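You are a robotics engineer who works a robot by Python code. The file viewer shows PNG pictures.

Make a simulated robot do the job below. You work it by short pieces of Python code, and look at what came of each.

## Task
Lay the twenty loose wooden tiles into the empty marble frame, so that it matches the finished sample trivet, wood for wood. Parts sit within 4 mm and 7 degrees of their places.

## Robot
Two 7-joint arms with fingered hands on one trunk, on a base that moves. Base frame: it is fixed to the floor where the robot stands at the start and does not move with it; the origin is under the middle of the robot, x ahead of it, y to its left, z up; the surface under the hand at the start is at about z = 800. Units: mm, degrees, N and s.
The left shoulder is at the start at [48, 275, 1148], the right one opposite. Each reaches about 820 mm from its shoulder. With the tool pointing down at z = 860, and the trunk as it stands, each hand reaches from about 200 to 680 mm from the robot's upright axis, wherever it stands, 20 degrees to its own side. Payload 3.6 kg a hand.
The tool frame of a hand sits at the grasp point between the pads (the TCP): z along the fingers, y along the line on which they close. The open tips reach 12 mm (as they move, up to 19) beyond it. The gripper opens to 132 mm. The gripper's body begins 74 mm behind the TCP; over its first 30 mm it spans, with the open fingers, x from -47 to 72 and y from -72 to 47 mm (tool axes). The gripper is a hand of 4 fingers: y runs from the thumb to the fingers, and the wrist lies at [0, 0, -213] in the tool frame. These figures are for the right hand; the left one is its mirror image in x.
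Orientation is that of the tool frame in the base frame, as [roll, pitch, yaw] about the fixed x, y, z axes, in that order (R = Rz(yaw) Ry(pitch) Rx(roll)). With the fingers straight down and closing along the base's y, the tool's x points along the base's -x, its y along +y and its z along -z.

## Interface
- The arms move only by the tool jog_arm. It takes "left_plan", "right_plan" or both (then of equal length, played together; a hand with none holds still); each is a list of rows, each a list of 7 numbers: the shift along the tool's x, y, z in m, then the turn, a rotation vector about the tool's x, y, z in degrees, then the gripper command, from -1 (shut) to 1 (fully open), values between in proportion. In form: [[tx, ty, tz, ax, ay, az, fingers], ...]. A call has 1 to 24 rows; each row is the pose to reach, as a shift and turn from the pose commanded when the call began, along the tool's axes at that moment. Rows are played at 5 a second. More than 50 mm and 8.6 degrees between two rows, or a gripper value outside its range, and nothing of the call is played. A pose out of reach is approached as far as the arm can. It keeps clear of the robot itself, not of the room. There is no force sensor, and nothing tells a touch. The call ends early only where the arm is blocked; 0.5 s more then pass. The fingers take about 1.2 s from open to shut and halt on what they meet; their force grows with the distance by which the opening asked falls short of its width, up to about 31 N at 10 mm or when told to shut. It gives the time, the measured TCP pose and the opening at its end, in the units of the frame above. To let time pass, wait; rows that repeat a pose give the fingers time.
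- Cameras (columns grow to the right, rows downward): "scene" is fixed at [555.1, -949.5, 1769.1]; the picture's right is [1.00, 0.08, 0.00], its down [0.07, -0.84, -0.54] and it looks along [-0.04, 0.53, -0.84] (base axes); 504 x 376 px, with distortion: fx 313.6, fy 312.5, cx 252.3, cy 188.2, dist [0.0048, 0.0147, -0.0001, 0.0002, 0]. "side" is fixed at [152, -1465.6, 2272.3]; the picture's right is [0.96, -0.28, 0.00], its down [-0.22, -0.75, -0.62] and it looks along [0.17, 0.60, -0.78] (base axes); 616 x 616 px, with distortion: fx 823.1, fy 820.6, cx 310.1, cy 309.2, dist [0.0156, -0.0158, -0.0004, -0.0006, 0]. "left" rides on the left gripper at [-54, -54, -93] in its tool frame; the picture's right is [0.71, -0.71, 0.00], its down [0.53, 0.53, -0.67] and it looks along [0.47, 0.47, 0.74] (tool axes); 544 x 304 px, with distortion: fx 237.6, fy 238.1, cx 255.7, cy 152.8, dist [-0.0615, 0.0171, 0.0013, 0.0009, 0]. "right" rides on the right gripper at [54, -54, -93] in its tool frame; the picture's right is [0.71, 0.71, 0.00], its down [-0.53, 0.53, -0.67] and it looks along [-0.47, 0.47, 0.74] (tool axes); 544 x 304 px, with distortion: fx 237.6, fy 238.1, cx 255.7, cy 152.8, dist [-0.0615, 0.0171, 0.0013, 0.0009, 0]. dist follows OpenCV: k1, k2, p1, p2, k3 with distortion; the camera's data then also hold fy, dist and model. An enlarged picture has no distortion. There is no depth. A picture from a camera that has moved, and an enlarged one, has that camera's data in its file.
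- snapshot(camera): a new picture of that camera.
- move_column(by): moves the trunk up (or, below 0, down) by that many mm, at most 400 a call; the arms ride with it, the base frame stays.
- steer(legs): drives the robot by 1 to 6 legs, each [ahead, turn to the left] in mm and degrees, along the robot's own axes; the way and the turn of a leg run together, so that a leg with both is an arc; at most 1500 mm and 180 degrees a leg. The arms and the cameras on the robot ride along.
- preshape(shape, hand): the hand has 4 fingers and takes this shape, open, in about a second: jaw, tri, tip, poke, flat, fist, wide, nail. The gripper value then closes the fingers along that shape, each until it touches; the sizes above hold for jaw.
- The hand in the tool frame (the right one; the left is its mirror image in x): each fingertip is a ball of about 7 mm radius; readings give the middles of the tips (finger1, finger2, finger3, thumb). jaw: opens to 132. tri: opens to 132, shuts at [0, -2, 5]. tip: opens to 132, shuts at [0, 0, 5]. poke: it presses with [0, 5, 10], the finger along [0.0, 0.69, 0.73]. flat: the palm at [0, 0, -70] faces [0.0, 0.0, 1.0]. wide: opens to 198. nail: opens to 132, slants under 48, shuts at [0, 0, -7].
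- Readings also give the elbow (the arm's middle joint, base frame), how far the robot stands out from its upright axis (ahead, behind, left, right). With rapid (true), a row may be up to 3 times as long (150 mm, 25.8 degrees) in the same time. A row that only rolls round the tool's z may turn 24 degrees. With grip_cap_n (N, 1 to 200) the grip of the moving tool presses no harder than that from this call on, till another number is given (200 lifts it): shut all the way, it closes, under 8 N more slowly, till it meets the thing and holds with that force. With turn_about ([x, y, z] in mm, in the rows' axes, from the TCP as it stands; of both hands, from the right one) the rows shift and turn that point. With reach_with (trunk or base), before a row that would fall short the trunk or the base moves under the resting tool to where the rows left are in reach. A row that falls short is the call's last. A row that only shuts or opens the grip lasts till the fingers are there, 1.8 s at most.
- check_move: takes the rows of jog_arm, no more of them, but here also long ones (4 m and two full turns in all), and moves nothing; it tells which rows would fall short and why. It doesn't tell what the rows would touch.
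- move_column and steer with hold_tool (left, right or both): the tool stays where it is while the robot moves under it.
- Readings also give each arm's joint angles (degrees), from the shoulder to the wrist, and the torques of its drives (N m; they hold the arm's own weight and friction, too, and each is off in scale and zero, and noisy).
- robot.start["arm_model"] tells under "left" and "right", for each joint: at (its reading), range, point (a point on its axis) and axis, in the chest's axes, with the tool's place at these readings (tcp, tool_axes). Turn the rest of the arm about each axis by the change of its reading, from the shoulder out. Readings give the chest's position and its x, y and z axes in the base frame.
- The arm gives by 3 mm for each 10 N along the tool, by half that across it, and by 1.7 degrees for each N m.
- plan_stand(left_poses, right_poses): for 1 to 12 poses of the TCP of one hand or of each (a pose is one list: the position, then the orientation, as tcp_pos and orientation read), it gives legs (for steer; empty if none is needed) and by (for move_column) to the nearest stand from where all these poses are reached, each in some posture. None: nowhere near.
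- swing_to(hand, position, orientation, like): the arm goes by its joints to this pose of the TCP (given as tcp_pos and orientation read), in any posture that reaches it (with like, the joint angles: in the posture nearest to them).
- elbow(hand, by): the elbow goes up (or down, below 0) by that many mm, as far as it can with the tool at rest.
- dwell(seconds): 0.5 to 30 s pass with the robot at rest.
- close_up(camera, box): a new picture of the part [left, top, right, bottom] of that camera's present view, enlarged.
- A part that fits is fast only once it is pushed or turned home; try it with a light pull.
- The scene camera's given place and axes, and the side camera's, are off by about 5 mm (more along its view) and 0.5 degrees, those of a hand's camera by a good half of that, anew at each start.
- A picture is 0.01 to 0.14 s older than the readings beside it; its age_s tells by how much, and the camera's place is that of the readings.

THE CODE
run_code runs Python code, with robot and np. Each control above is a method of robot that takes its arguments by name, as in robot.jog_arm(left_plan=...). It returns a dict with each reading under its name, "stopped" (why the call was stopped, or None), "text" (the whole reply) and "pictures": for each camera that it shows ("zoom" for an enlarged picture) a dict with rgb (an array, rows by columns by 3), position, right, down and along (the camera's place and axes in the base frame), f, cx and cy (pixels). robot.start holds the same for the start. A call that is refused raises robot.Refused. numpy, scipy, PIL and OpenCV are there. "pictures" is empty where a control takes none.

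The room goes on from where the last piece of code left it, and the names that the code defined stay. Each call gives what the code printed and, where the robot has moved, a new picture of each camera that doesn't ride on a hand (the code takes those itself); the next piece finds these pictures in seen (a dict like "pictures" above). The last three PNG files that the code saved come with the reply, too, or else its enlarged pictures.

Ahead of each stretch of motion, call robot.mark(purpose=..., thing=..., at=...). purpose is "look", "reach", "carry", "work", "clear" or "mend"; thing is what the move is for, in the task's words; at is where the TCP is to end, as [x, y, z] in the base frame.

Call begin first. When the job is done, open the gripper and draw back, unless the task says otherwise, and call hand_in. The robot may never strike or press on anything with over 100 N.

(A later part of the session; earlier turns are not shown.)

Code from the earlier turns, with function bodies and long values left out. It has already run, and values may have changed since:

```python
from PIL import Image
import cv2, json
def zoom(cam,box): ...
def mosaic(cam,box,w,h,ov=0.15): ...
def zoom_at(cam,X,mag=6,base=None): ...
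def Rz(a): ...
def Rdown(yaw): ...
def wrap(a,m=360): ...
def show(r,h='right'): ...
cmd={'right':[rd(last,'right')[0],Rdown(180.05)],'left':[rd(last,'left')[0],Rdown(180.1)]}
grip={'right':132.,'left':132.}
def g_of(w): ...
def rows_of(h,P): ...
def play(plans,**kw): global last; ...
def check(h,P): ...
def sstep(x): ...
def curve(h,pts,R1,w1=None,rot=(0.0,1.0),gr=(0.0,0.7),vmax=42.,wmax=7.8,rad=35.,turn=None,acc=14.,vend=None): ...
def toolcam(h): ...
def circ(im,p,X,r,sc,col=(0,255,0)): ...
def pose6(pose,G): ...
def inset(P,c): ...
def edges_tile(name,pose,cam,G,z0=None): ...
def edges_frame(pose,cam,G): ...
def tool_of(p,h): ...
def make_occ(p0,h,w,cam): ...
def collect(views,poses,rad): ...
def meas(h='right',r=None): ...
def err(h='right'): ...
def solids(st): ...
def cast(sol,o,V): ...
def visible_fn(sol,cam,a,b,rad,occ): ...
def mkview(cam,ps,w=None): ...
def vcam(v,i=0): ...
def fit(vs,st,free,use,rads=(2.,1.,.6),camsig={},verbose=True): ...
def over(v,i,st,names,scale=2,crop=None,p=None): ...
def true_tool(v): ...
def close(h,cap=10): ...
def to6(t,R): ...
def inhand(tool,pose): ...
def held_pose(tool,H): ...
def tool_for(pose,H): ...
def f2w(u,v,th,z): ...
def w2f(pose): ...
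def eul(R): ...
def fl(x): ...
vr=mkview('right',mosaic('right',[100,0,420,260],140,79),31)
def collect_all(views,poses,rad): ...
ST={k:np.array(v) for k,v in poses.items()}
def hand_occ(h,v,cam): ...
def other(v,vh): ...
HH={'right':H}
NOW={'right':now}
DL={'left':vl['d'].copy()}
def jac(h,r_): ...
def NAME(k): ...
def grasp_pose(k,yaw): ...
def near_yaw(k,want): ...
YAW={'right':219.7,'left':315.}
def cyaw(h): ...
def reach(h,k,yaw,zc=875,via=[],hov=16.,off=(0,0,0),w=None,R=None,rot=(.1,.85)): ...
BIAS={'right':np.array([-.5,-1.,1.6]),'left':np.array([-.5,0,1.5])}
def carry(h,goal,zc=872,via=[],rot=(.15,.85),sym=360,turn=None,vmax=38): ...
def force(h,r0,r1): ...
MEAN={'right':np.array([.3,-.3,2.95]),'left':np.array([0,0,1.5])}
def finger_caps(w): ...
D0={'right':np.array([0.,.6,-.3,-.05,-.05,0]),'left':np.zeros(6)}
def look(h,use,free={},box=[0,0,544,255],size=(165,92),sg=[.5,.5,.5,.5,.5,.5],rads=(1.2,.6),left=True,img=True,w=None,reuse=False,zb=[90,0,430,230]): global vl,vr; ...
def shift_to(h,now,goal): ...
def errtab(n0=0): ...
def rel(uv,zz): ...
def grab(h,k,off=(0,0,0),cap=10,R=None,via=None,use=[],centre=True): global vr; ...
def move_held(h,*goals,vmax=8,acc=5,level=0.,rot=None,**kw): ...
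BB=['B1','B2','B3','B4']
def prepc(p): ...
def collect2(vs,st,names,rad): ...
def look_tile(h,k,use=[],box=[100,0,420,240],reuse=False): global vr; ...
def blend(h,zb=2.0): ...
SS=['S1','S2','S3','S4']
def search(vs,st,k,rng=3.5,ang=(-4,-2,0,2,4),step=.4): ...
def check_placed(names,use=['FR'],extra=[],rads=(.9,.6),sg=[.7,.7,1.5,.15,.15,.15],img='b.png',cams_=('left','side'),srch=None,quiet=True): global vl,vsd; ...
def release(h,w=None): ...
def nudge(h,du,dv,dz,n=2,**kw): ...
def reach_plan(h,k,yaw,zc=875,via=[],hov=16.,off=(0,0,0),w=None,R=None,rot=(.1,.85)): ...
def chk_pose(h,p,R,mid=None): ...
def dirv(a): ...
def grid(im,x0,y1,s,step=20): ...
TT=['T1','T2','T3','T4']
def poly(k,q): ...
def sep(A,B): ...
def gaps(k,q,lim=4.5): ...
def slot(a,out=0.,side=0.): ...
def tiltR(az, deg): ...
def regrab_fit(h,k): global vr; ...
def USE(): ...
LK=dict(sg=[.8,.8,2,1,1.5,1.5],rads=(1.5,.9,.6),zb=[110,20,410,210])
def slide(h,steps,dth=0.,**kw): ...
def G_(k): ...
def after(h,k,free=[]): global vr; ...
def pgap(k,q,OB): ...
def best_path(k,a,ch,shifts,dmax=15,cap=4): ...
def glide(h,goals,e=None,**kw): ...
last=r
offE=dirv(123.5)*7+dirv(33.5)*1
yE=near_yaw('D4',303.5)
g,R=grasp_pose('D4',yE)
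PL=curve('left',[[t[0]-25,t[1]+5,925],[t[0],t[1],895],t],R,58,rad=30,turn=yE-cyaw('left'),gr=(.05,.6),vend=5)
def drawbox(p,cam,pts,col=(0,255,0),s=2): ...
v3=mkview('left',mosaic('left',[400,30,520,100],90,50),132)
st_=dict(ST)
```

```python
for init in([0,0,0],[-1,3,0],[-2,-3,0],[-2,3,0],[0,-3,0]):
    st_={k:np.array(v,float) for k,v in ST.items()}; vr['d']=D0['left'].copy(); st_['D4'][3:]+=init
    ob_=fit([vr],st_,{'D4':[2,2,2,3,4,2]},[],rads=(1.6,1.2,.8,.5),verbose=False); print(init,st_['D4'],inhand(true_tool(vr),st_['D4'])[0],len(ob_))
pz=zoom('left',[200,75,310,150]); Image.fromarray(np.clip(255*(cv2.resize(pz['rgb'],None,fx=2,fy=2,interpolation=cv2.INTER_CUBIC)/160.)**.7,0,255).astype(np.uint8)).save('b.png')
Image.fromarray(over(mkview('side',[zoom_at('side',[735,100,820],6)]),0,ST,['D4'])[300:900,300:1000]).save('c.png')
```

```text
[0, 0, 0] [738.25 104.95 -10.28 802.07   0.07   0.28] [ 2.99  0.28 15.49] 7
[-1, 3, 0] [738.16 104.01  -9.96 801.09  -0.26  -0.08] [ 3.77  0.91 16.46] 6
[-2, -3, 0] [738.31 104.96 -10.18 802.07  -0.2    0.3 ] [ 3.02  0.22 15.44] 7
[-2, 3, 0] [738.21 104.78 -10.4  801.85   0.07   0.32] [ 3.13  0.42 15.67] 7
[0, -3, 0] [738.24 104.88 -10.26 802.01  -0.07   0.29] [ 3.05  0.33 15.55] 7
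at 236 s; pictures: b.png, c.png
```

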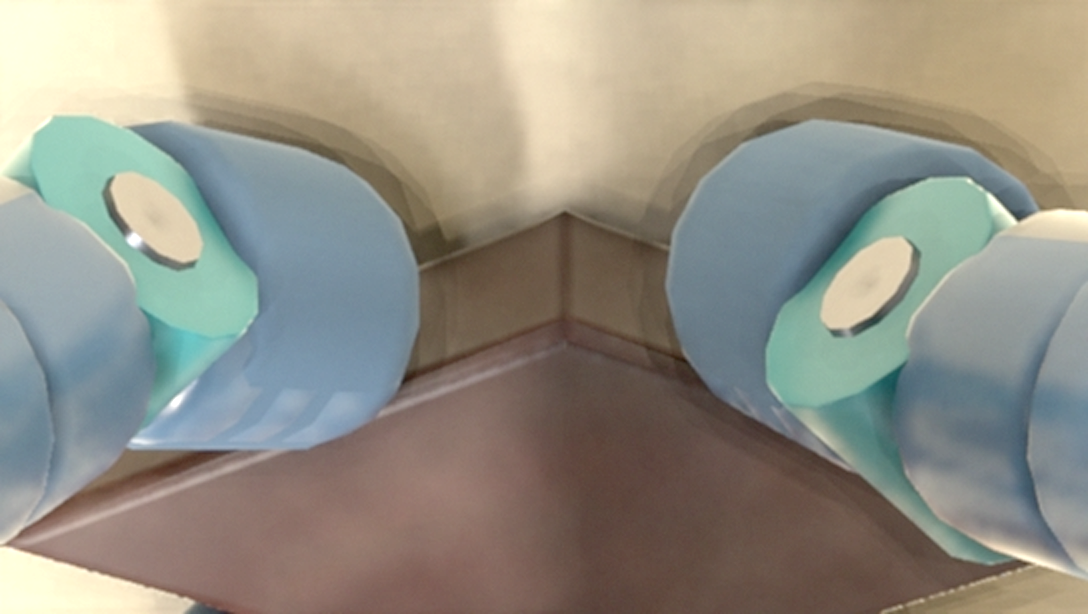

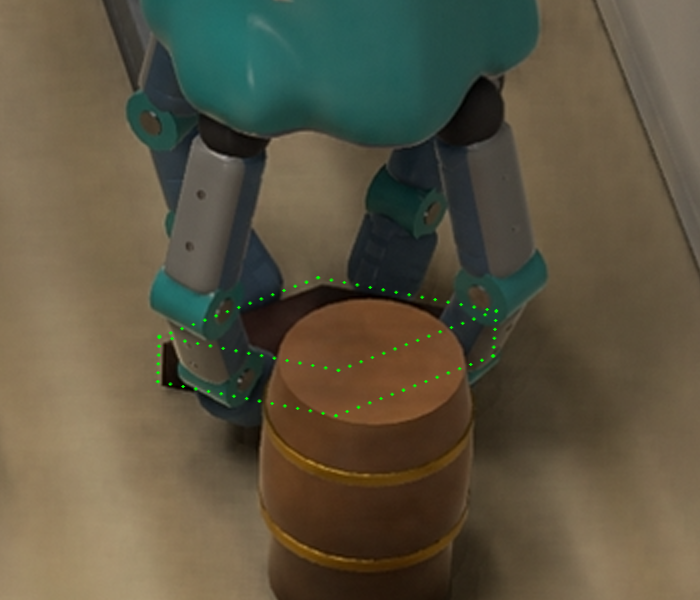

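```python
ST['D4']=np.array([738.16,104.05,-10.1,801.15,0,0]); HH['left']=inhand(NOW['left'],ST['D4']); print(HH['left'][0])
BIAS['left']=np.array([-.3,.5,.3]); MEAN['left']=np.array([-.3,.5,.5])
r=carry('left',(-18.4,6.8,97.5,832.0),zc=897,sym=180,rot=(.3,.9))
look('left',USE(),sg=[.8,.8,1.5,.7,1,1],rads=(1.5,.9,.6),zb=[110,20,410,210]); G_('D4')
vsd=mkview('side',[zoom('side',[218,180,324,286])])
Image.fromarray(over(vsd,0,ST,['D4','S3','L2','T4'])[100:1000,72:1160]).save('b.png')
```

```text
[ 3.75  0.82 16.38]
20 rows, yaw 226.257568274115
t 240.4 stop None left tcp [445.4, -82.3, 848.8] [179.6, 0.3, -133.8] w 27.4 q [93.8, 15.8, -88.2, 94.4, -90.0, 75.1, 60.5]
   tips [[-18.1, 0.2, 4.9], [0.5, 20.8, 6.2], [23.7, 0.0, 5.1], [-0.6, -19.9, 5.0]] base [100.6, 6.1, -7.9] chest [107.1, 6.7, 1122.3]
  D4 [444.   -85.43 -87.76 831.92   0.24   0.23] moved [-0.29 -0.04  0.04 -0.2   0.07  0.2 ] sd [0.45 0.31 0.76 0.47 0.85 0.77]
  edges {'le:D4': (30, 0.1), 'le:FR': (56, 0.03), 'le:B3': (15, 0.1), 'le:B1': (27, 0.1), 'le:B4': (26, 0.07), 'le:S1': (11, 0.16), 'le:S4': (30, 0.12), 'le:S2': (14, 0.22), 'le:S3': (4, 0.24), 'le:T4': (5, 0.32), 'le:T3': (14, 0.02), 'le:T2': (30, 0.09), 'le:L2': (44, 0.16), 'le:D3': (20, 0.07), 'le:L4': (32, 0.15)}
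   left d [ 1.63  0.23 -0.04  0.1   0.04 -0.01]
  tool [447.57 -83.36 848.52] [ 179.67    0.28 -133.85] err [ 0.68 -1.43  0.42] [ 0.16  0.06 -0.1 ]
  HELD D4 in frame [-17.64   4.93 -82.54 831.92   0.24   0.23] H [ 4.05  1.05 16.58]
  gaps {'L2': 2.83, 'D3': 4.04}
at 240 s; pictures: scene, side, a.png, b.png
```

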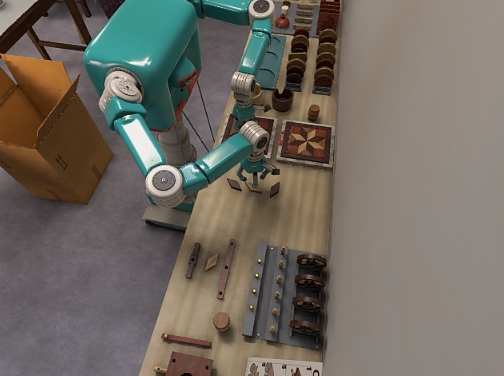

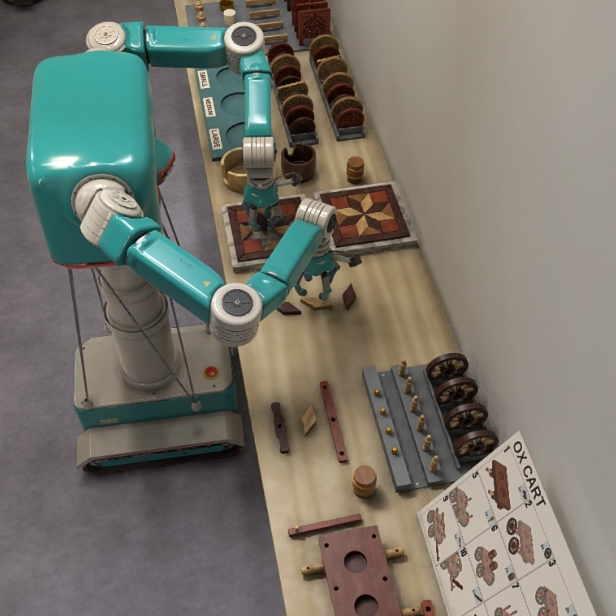

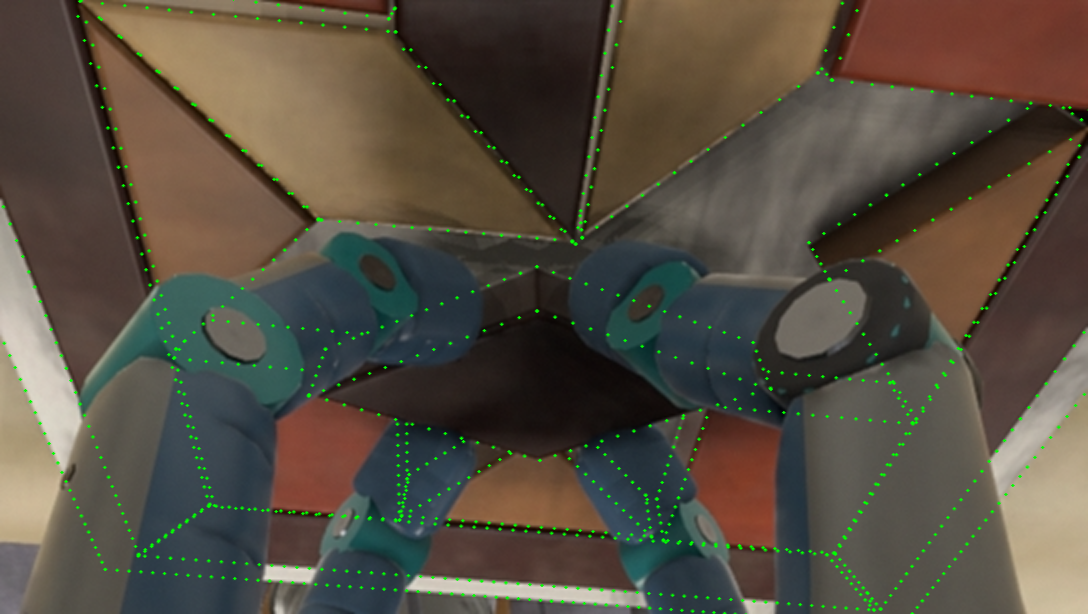

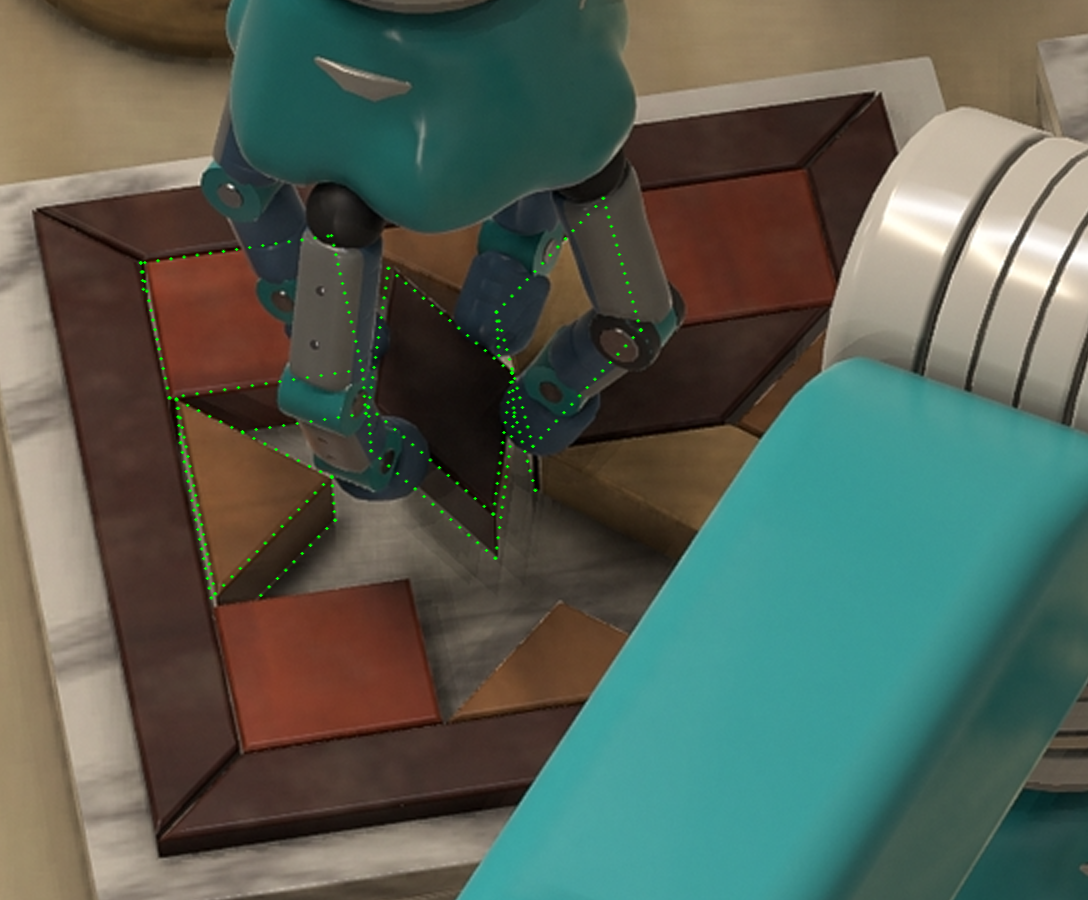

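```python
def look_side(h,k,use,sg=[.8,.8,1.5,.7,1,1]):
    global vsd
    vsd=mkview('side',[zoom('side',[218,180,324,286])]); other(vsd,vr)
    fit([vr,vsd],ST,{k:sg},use,rads=(.9,.6),verbose=False); NOW[h]=true_tool(vr); HH[h]=inhand(NOW[h],ST[k])
    print('  with side',w2f(ST[k]),'H',HH[h][0],'side d',vsd['d']); G_(k)
    Image.fromarray(over(vsd,0,ST,[k])[100:1000,72:1160]).save('b.png')
look_side('left','D4',['FR']+BB+['S1','S2','S3','T4','L2','D3'])
cur=NOW['left'][0]-cmd['left'][0]; e=np.r_[.7*cur[:2]+.3*np.array([.3,0]),.9]; print(cur,e)
path=[(-18.2,5.5,97.5,829.6),(-18.2,6.5,97.5,827.0),(-18.1,8.5,97.7,825.7),(-17.7,12.3,98.7,825.4),(-17.0,16.8,101,825.4),(-16.1,21.8,106,825.4),(-15.5,26.5,110,825.4),(-15.4,31,112,825.4),(-15.35,34.3,112.5,825.2),(-15.35,36.2,112.5,825.0),(-15.35,36.9,112.5,824.8)]
for g_ in path: print(g_,{o:float(v) for o,v in gaps('D4',g_,3).items()})
r0=last
glide('left',path,e=e,grip_cap_n=4)
print(force('left',r0,last))
look('left',USE(),sg=[.8,.8,1.5,.7,1,1],rads=(1.5,.9,.6),zb=[110,20,410,210]); G_('D4')
look_side('left','D4',['FR']+BB+['S1','S2','S3','T4','L2','D3'])
```

```text
with side [-17.21   4.86 -82.39 832.32   0.29   0.44] H [ 3.84  0.72 16.2 ] side d [ 0.02  0.04 -0.08  0.    0.   -0.  ]
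  gaps {'L2': 2.41, 'D3': 3.61}
[ 0.72 -1.46  0.43] [ 0.59 -1.02  0.9 ]
(-18.2, 5.5, 97.5, 829.6) {}
(-18.2, 6.5, 97.5, 827.0) {}
(-18.1, 8.5, 97.7, 825.7) {}
(-17.7, 12.3, 98.7, 825.4) {'S3': 2.55, 'L2': 2.77}
(-17.0, 16.8, 101, 825.4) {'S3': 1.74, 'L2': 2.06}
(-16.1, 21.8, 106, 825.4) {'S3': 1.08, 'L2': 1.34}
(-15.5, 26.5, 110, 825.4) {'S3': 0.94, 'L2': 0.95, 'D3': 2.55}
(-15.4, 31, 112, 825.4) {'S3': 0.88, 'L2': 0.94, 'D3': 1.61, 'L4': 2.88}
(-15.35, 34.3, 112.5, 825.2) {'S3': 0.93, 'T3': 1.92, 'L2': 0.86, 'D3': 1.3, 'L4': 2.56}
(-15.35, 36.2, 112.5, 825.0) {'B3': 1.52, 'S3': 0.93, 'T3': 0.57, 'L2': 0.82, 'D3': 1.3, 'L4': 2.56}
(-15.35, 36.9, 112.5, 824.8) {'B3': 0.82, 'S3': 0.93, 'T3': 0.08, 'L2': 0.82, 'D3': 1.78, 'L4': 2.56}
11 rows; w 28.0 tips [[-18.1, 0.2, 4.9], [0.3, 22.3, 4.6], [23.7, 0.0, 5.1], [-0.6, -19.9, 5.0]]
[-0.4   1.03  1.25]
  D4 [448.66 -53.2  -72.87 824.41   0.11   0.84] moved [ 0.01  0.25 -0.26  0.12  0.09  0.17] sd [0.47 0.28 0.73 0.47 0.79 0.73]
  edges {'le:D4': (32, 0.05), 'le:FR': (50, 0.02), 'le:B2': (9, 0.15), 'le:B3': (9, 0.05), 'le:B1': (30, 0.09), 'le:B4': (31, 0.03), 'le:S1': (3, 0.04), 'le:S4': (51, 0.05), 'le:S2': (15, 0.02), 'le:S3': (16, 0.09), 'le:T1': (11, 0.2), 'le:T4': (16, 0.09), 'le:T3': (18, 0.07), 'le:T2': (37, 0.04), 'le:L2': (32, 0.19), 'le:D3': (11, 0.47), 'le:L4': (26, 0.04)}
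   left d [0.92 0.6  0.42 0.14 0.12 0.04]
  tool [451.12 -50.46 840.48] [ 179.62    0.06 -118.76] err [ 0.02 -0.55  0.37] [-0.15  0.31  0.09]
  HELD D4 in frame [-15.92  37.44 -67.66 824.41   0.11   0.84] H [ 3.6   0.73 16.07]
  gaps {'B3': 0.24, 'S3': 0.35, 'T3': -0.0, 'L2': 1.37, 'D3': 2.61, 'L4': 3.23}
  with side [-15.99  37.5  -67.46 824.25  -0.03   0.65] H [ 3.63  0.76 16.15] side d [-0.02  0.05 -0.09  0.   -0.   -0.  ]
  gaps {'B3': 0.24, 'S3': 0.3, 'T3': 0.13, 'L2': 1.46, 'D3': 2.64, 'L4': 3.17}
at 243 s; pictures: scene, side, a.png, b.png
```

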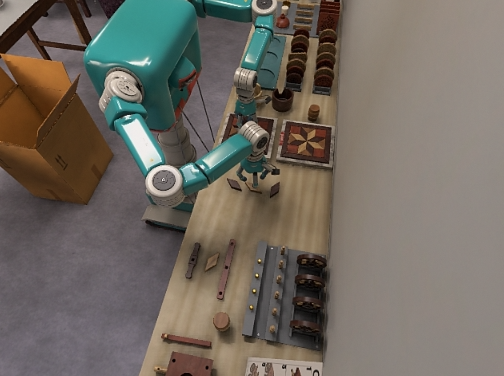

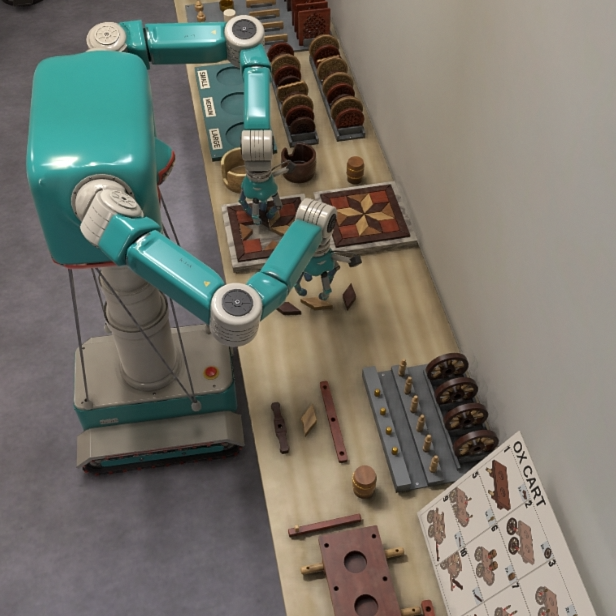

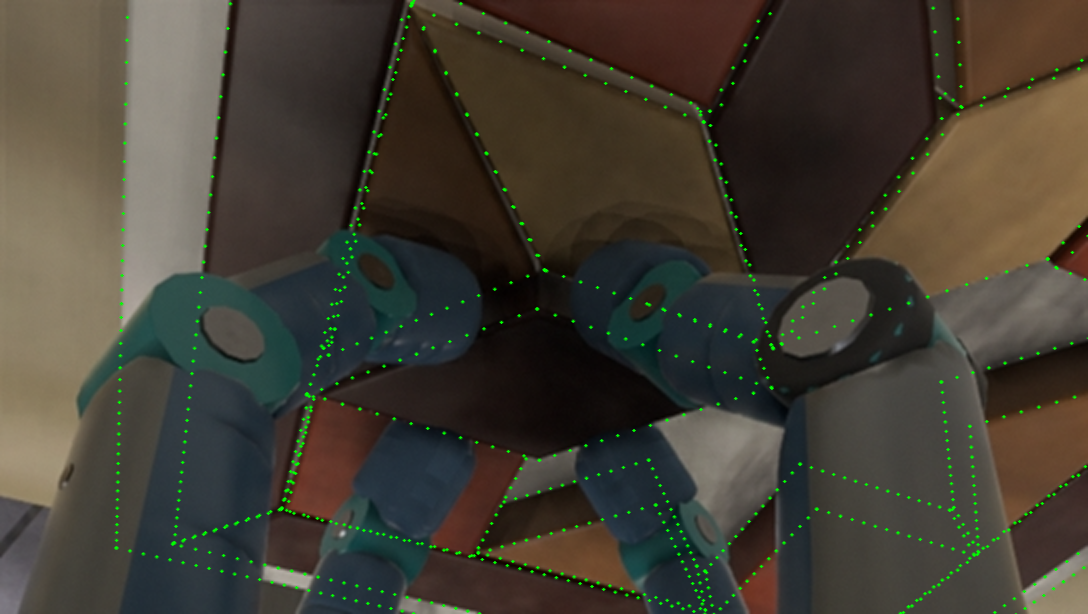

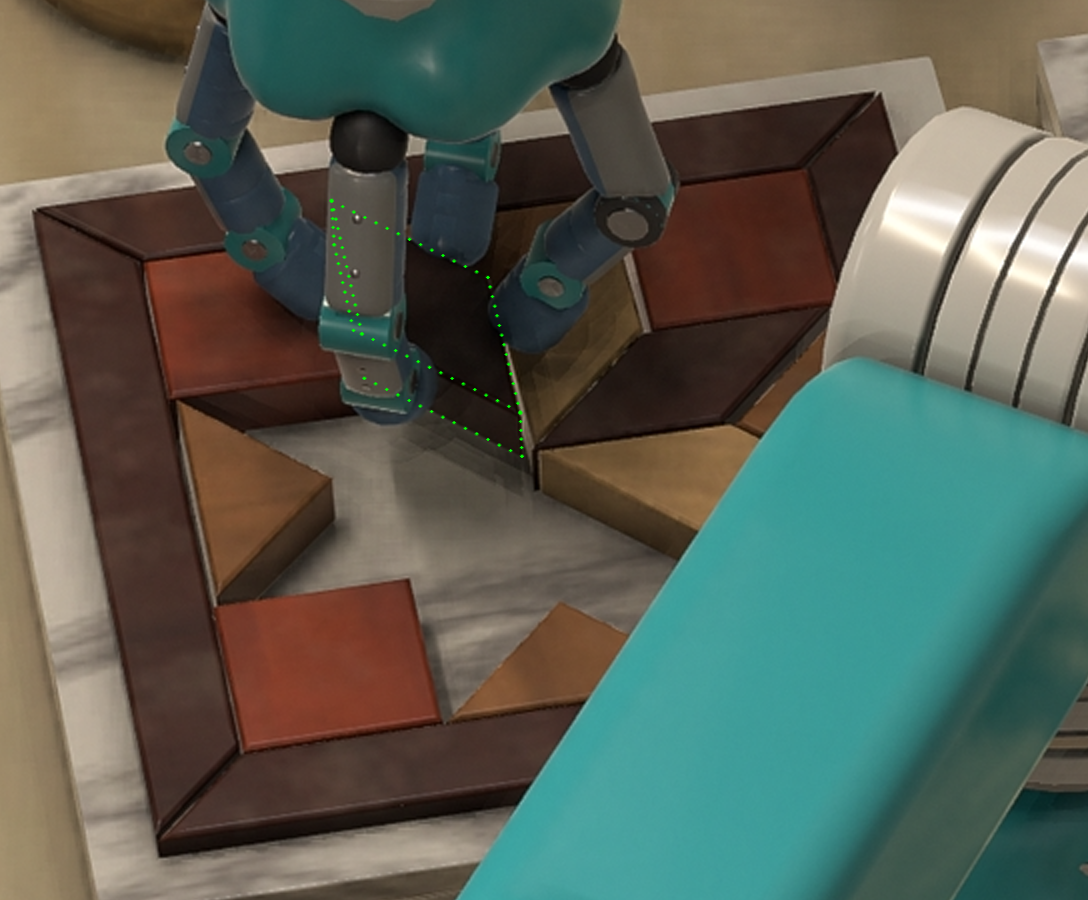

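```python
release('left',40)
after('left','D4',[])
vsd=mkview('side',[zoom('side',[218,180,324,286])])
Image.fromarray(over(vsd,0,ST,['D4'])[100:1000,72:1160]).save('b.png')
```

```text
t 244.1 w 39.8 [[-26.4, -0.1, 4.8], [0.0, 27.0, 4.8], [26.9, -0.1, 4.8], [1.1, -26.7, 4.6]]
(array([-1.5,  0.6]), 0)
  PLACED D4 [-18.21  38.97 -68.07 814.68  -0.     0.  ]
  gaps {'B3': -1.38, 'S3': -1.98, 'T3': 0.34, 'L2': 3.65}
at 244 s; pictures: scene, side, c.png, b.png
```

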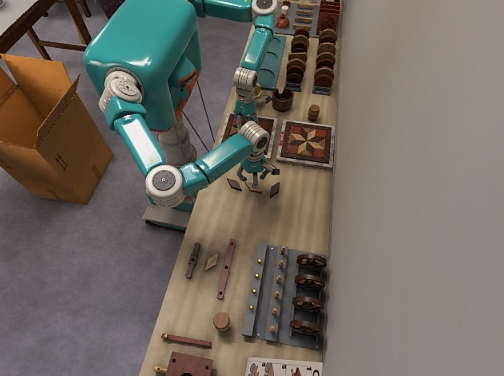

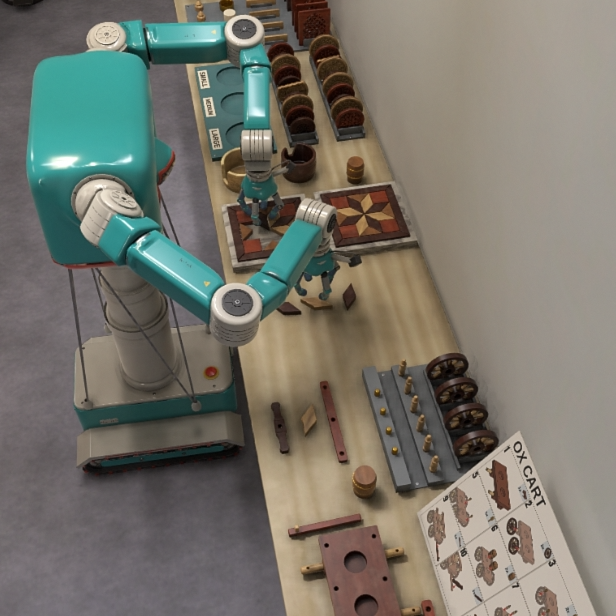

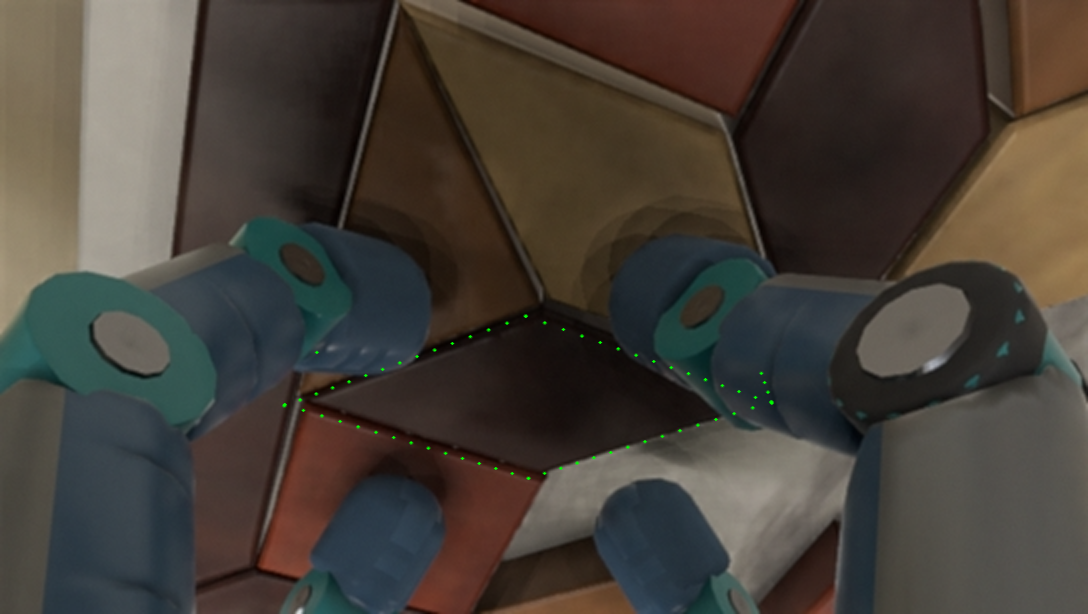

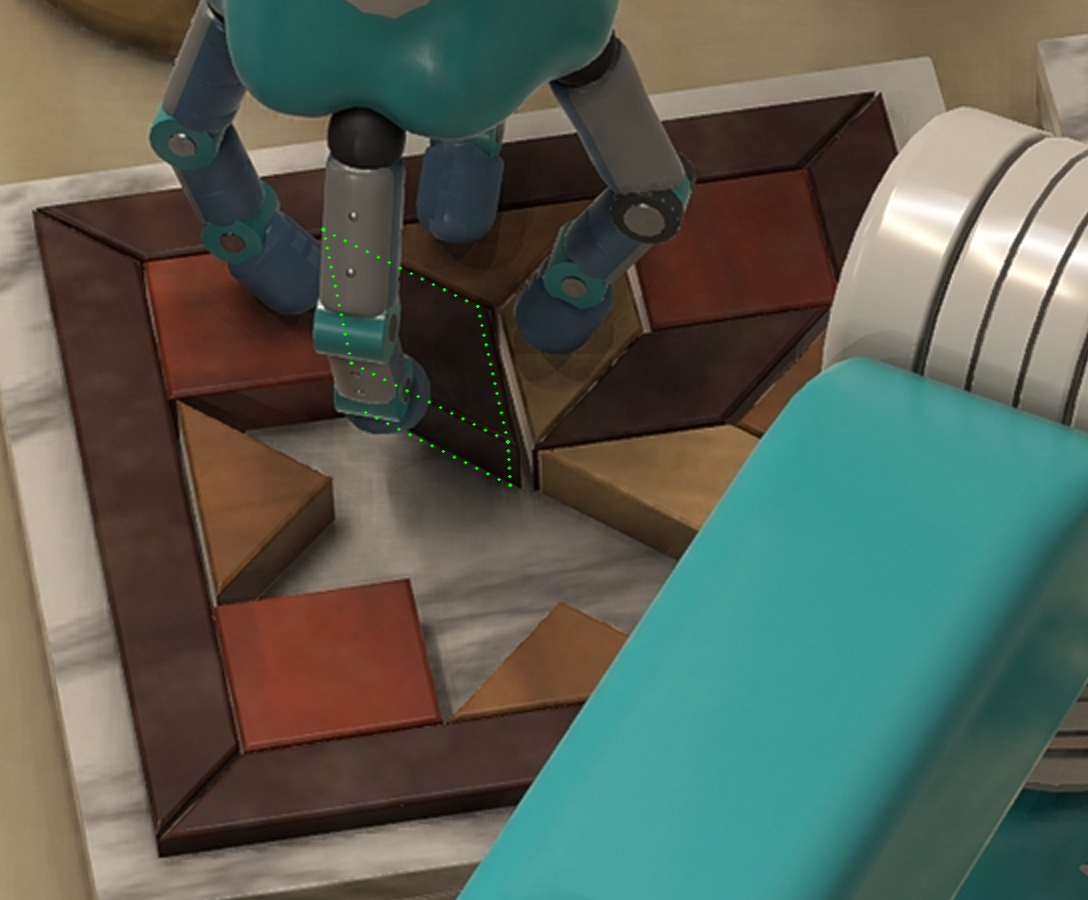

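```python
ST['D4']=np.r_[f2w(-16.0,37.3,112.4,814.65)]
park=np.array([470.,214,1011]); robot.mark(purpose='clear',thing=NAME('D4'),at=fl(park))
p0=cmd['left'][0]
PL=curve('left',[[p0[0],p0[1],905],[460,60,985],park],Rdown(315),132,rad=45,turn=315-cyaw('left'),rot=(.1,.95),gr=(.15,.8))
y1=near_yaw('L1',283.8); g,R=grasp_pose('L1',y1); t=g+[0,0,18]-BIAS['right']
PR=curve('right',[[t[0],t[1],t[2]+14],t],R,45,rad=10,turn=y1-cyaw('right'),vmax=8,acc=3,vend=3)
PR=[(cmd['right'][0].copy(),cmd['right'][1].copy(),grip['right'])]*max(0,len(PL)-len(PR))+PR
print(len(PL),len(PR)); t_=robot.check_move(left_plan=rows_of('left',PL),right_plan=rows_of('right',PR))['text']; print(t_)
if t_.startswith('every'):
    r=play({'left':PL,'right':PR}); YAW['left']=315.; YAW['right']=y1; show(r,'left'); show(r)
    look_tile('right','L1',use=[])
    vl=mkview('left',mosaic('left',[188,152,322,240],90,50),132); vl['d']=DL['left'].copy()
    for rad in (4,2,1,.7): fit([vl],ST,{},['FR']+BB,rads=(rad,),verbose=False)
    DL['left']=vl['d'].copy(); print(DL)
    check_placed(TT+SS+['L2','D3','L4','D4'],use=['FR']+BB,srch=[],rads=(1.1,.8,.6))
```

```text
14 14
every row is in reach
left fingertips at the last pose, as now bent (base frame): [[450.0, 232.0, 1007.0], [450.0, 195.0, 1006.0], [488.0, 195.0, 1007.0], [488.0, 233.0, 1007.0]]
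right fingertips at the last pose, as now bent (base frame): [[510.0, -366.0, 828.0], [475.0, -344.0, 828.0], [497.0, -309.0, 827.0], [532.0, -331.0, 828.0]]
t 247.3 stop None left tcp [471.6, 214.3, 1012.0] [180.0, 0.2, -44.9] w 130.7 q [101.7, 79.7, -81.6, 130.4, -69.7, 83.8, 123.0]
   tips [[-73.4, 0.0, 5.2], [0.0, 72.7, 5.0], [73.4, -0.1, 4.8], [-0.3, -72.4, 5.0]] base [100.6, 6.1, -7.9] chest [107.1, 5.5, 1119.0]
t 247.3 stop None right tcp [502.9, -337.2, 834.0] [179.9, -0.1, -76.6] w 44.8 q [55.8, 60.2, -55.5, 105.9, -103.2, 90.0, 33.0]
   tips [[29.5, 0.1, 4.4], [-0.5, 29.0, 5.3], [-29.1, -0.2, 5.4], [0.3, -28.3, 4.7]] base [100.6, 6.1, -7.9] chest [107.1, 5.5, 1119.0]
  L1 [ 505.87 -337.77  -31.21] moved [ 0.83 -0.16 -0.02] sd [0.41 0.39 0.19]
  edges {'ri:L1': (58, 0.04)}
   right d [ 0.17  0.57  0.03 -0.05  0.02  0.  ]
  tool [ 504.38 -337.96  834.08] [179.93  -0.15 -76.66] err [-0.35 -0.35  0.08]
{'left': array([ 1.86,  0.28, -0.2 , -0.05,  0.12,  0.06])}
  PLACED T1 [ 62.62  -0.3   90.   814.62   0.     0.  ]
  PLACED T2 [ -1.05 -62.29   0.64 814.65  -0.02  -0.04]
  PLACED T3 [   0.01   61.71 -179.66  814.75   -0.07    0.03]
  PLACED T4 [-61.27   1.09 -89.98 814.87  -0.12  -0.02]
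  PLACED S1 [-51.29 -51.22   0.15 814.71  -0.06  -0.03]
  PLACED S2 [ 51.27  51.5    0.18 814.62   0.08  -0.07]
  PLACED S3 [-51.8   51.01   0.24 814.83  -0.07  -0.18]
  PLACED S4 [ 50.4  -51.9   90.34 814.94  -0.5    0.34]
  PLACED L2 [ 14.36  36.38  68.64 814.71  -0.17   0.02]
  PLACED D3 [ 35.15  16.54  22.96 815.01  -0.11  -0.13]
  PLACED L4 [ 36.35 -14.57 -23.01 814.74   0.01   0.  ]
  PLACED D4 [-16.47  37.43 112.37 814.79  -0.08  -0.05]
at 247 s; pictures: scene, side, a.png, b.png
```

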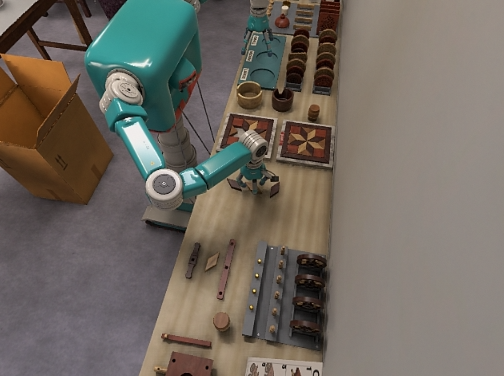

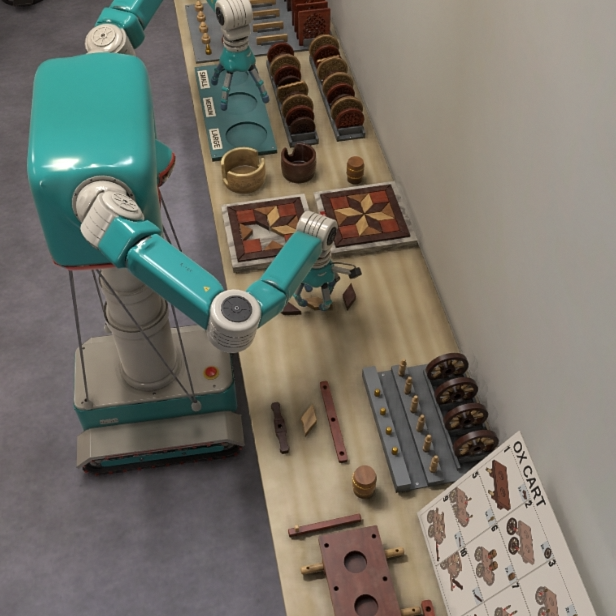

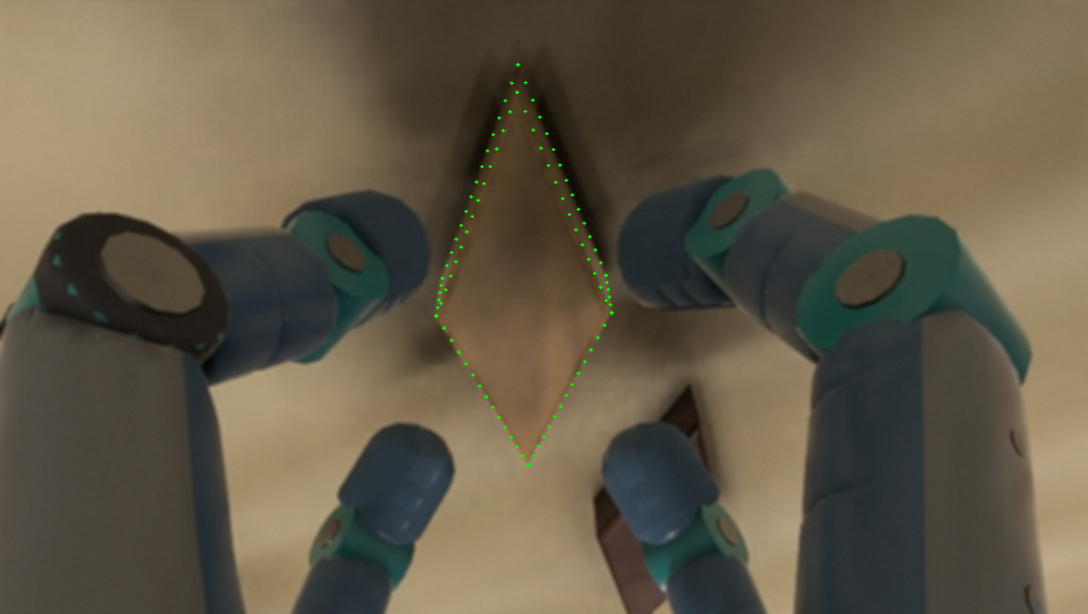

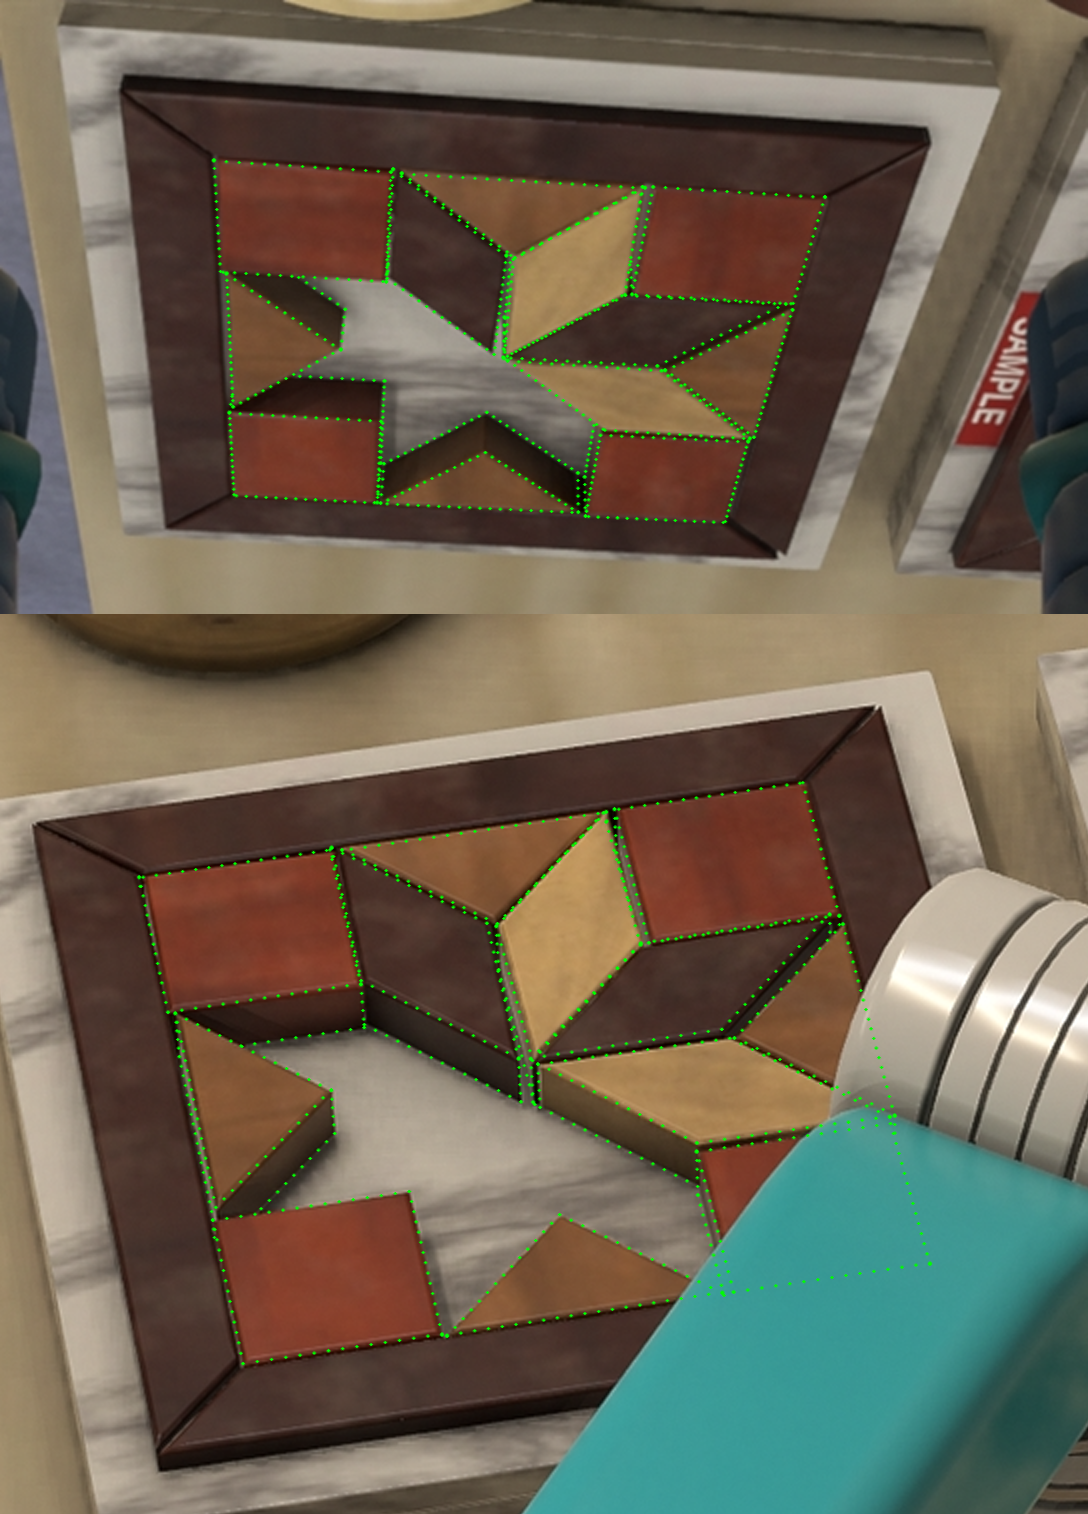

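```python
robot.mark(purpose='reach',thing=NAME('L1'),at=fl(grasp_pose('L1',y1)[0]))
blend('right',0.5); print(NOW['right'][0]); grab('right','L1',cap=5); regrab_fit('right','L1')
print('err',NOW['right'][0]-cmd['right'][0])
QP=best_path('L1',157.5,135,[0,2,4,8,12,16,20,25,30,35])
```

```text
[ 504.38 -337.96  834.34]
4 rows; at grasp [-0.55 -0.33 -1.27]
t 249.4 stop None right tcp [503.9, -338.5, 816.2] [179.9, -0.2, -76.2] w 28.0 q [54.5, 59.2, -56.5, 104.7, -104.9, 88.3, 32.0]
   tips [[22.4, 0.5, 4.6], [0.5, 20.8, 5.4], [-20.6, 0.4, 4.8], [0.2, -20.7, 4.7]] base [100.6, 6.1, -7.9] chest [107.1, 5.6, 1119.0]
  L1 [ 506.61 -338.08  -31.2   802.02    0.02    0.04] moved [ 0.25 -0.54  0.01  0.02  0.02  0.04] sd [0.52 0.47 0.22 0.1  0.2  0.19]
  edges {'ri:L1': (32, 0.08)}
   right d [-0.07 -0.15  0.31  0.01 -0.   -0.  ]
  H [ 0.38  0.11 14.57] tool [ 506.64 -337.61  816.59]
(array([-1.2, -0.6]), -2)
  L1 [ 506.06 -338.22  -31.59  802.      0.02   -0.02] moved [ 0.66  0.45  1.62  0.    0.02 -0.02] sd [0.51 0.47 0.21 0.1  0.2  0.19]
  edges {'ri:L1': (43, 0.06)}
   right d [ 0.15 -0.01  0.11 -0.    0.01  0.01]
  H [ 0.21  0.49 14.85] tool [ 506.52 -337.83  816.85]
err [ 0.64 -0.11 -0.41]
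0 lat -0.87 [-36.16  15.85 157.64] gap 0.12
2 lat -0.92 [-34.71  14.47 157.37] gap 0.22
4 lat -0.91 [-33.3   13.05 157.36] gap 0.22
8 lat -0.90 [-30.48  10.21 157.36] gap 0.22
12 lat -0.89 [-27.65   7.38 157.36] gap 0.22
16 lat 0.11 [-25.53   3.84 149.01] gap 0.50
20 lat 1.20 [-23.48   0.24 142.5 ] gap 1.25
25 lat 1.87 [-20.41  -3.77 142.5 ] gap 1.90
30 lat 2.53 [-17.35  -7.77 142.5 ] gap 2.56
35 lat 3.20 [-14.28 -11.78 142.5 ] gap 3.21
at 249 s; pictures: scene, side, b.png
```

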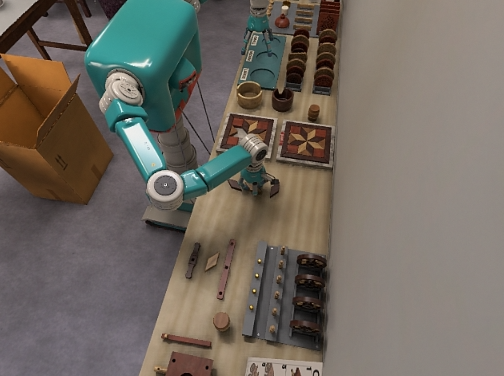

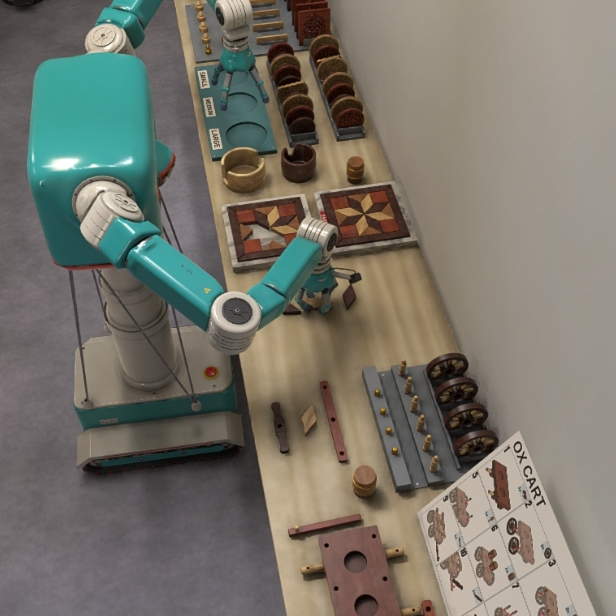

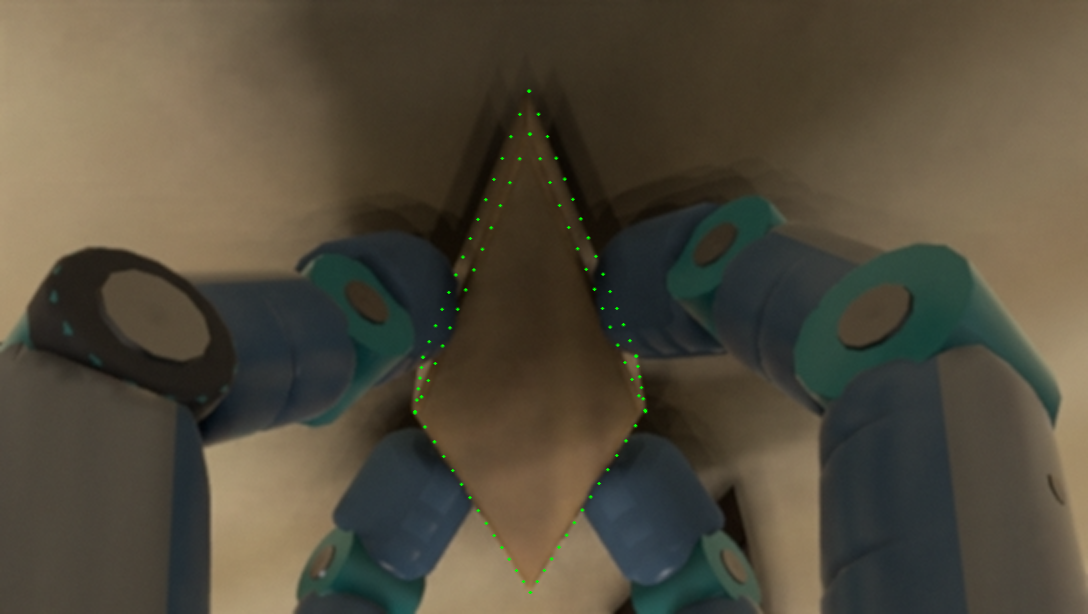

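```python
BIAS['right']=np.array([.4,-.2,.2]); MEAN['right']=np.array([.5,0,.4])
r=carry('right',(-17.35,-7.8,142.5,831.0),zc=862,sym=180,rot=(.2,.9))
look('right',USE(),**LK); G_('L1')
```

```text
15 rows, yaw 272.7687509112468
t 252.9 stop None right tcp [442.7, -97.1, 843.6] [179.7, -0.5, -87.5] w 28.8 q [68.5, 28.7, -66.8, 111.3, -107.2, 97.5, 81.8]
   tips [[22.4, 0.5, 4.6], [0.5, 20.8, 5.4], [-20.6, 0.4, 4.8], [-0.2, -19.6, 5.3]] base [100.6, 6.1, -7.9] chest [108.6, 5.6, 1119.6]
  L1 [443.87 -98.45 -42.66 830.5   -0.32   0.96] moved [-0.04 -0.32  0.28  0.73 -0.13  0.77] sd [0.15 0.15 0.19 0.1  0.6  0.57]
  edges {'ri:L1': (33, 0.07), 'ri:FR': (65, 0.05), 'ri:B2': (8, 0.07), 'ri:B3': (23, 0.12), 'ri:B1': (49, 0.11), 'ri:B4': (33, 0.21), 'ri:S1': (16, 0.07), 'ri:S4': (6, 0.34), 'ri:S2': (25, 0.09), 'ri:S3': (28, 0.15), 'ri:T1': (21, 0.05), 'ri:T4': (19, 0.05), 'ri:T2': (44, 0.12), 'ri:D3': (36, 0.2), 'ri:L4': (11, 0.11), 'ri:D4': (7, 0.09), 'le:L1': (40, 0.08), 'le:FR': (235, 0.07), 'le:B2': (76, 0.07), 'le:B3': (68, 0.02), 'le:B1': (75, 0.05), 'le:B4': (46, 0.09), 'le:S1': (14, 0.06), 'le:S4': (32, 0.27), 'le:S2': (42, 0.04), 'le:S3': (42, 0.07), 'le:T1': (36, 0.02), 'le:T4': (54, 0.05), 'le:T3': (17, 0.05), 'le:T2': (10, 0.06), 'le:L2': (44, 0.06), 'le:D3': (44, 0.11), 'le:L4': (16, 0.1), 'le:D4': (44, 0.14)}
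   right d [ 1.66  1.2   1.24 -0.05 -0.08  0.06]
  tool [444.11 -97.96 844.51] [179.71  -0.38 -87.52] err [ 0.85 -0.33 -1.13] [-0.13  0.1  -0.29]
  HELD L1 in frame [-16.58  -8.05 -37.45 830.5   -0.32   0.96] H [ 0.39  0.19 14.02]
  gaps {'T4': 3.06, 'D4': 2.22}
at 253 s; pictures: scene, side, a.png
```

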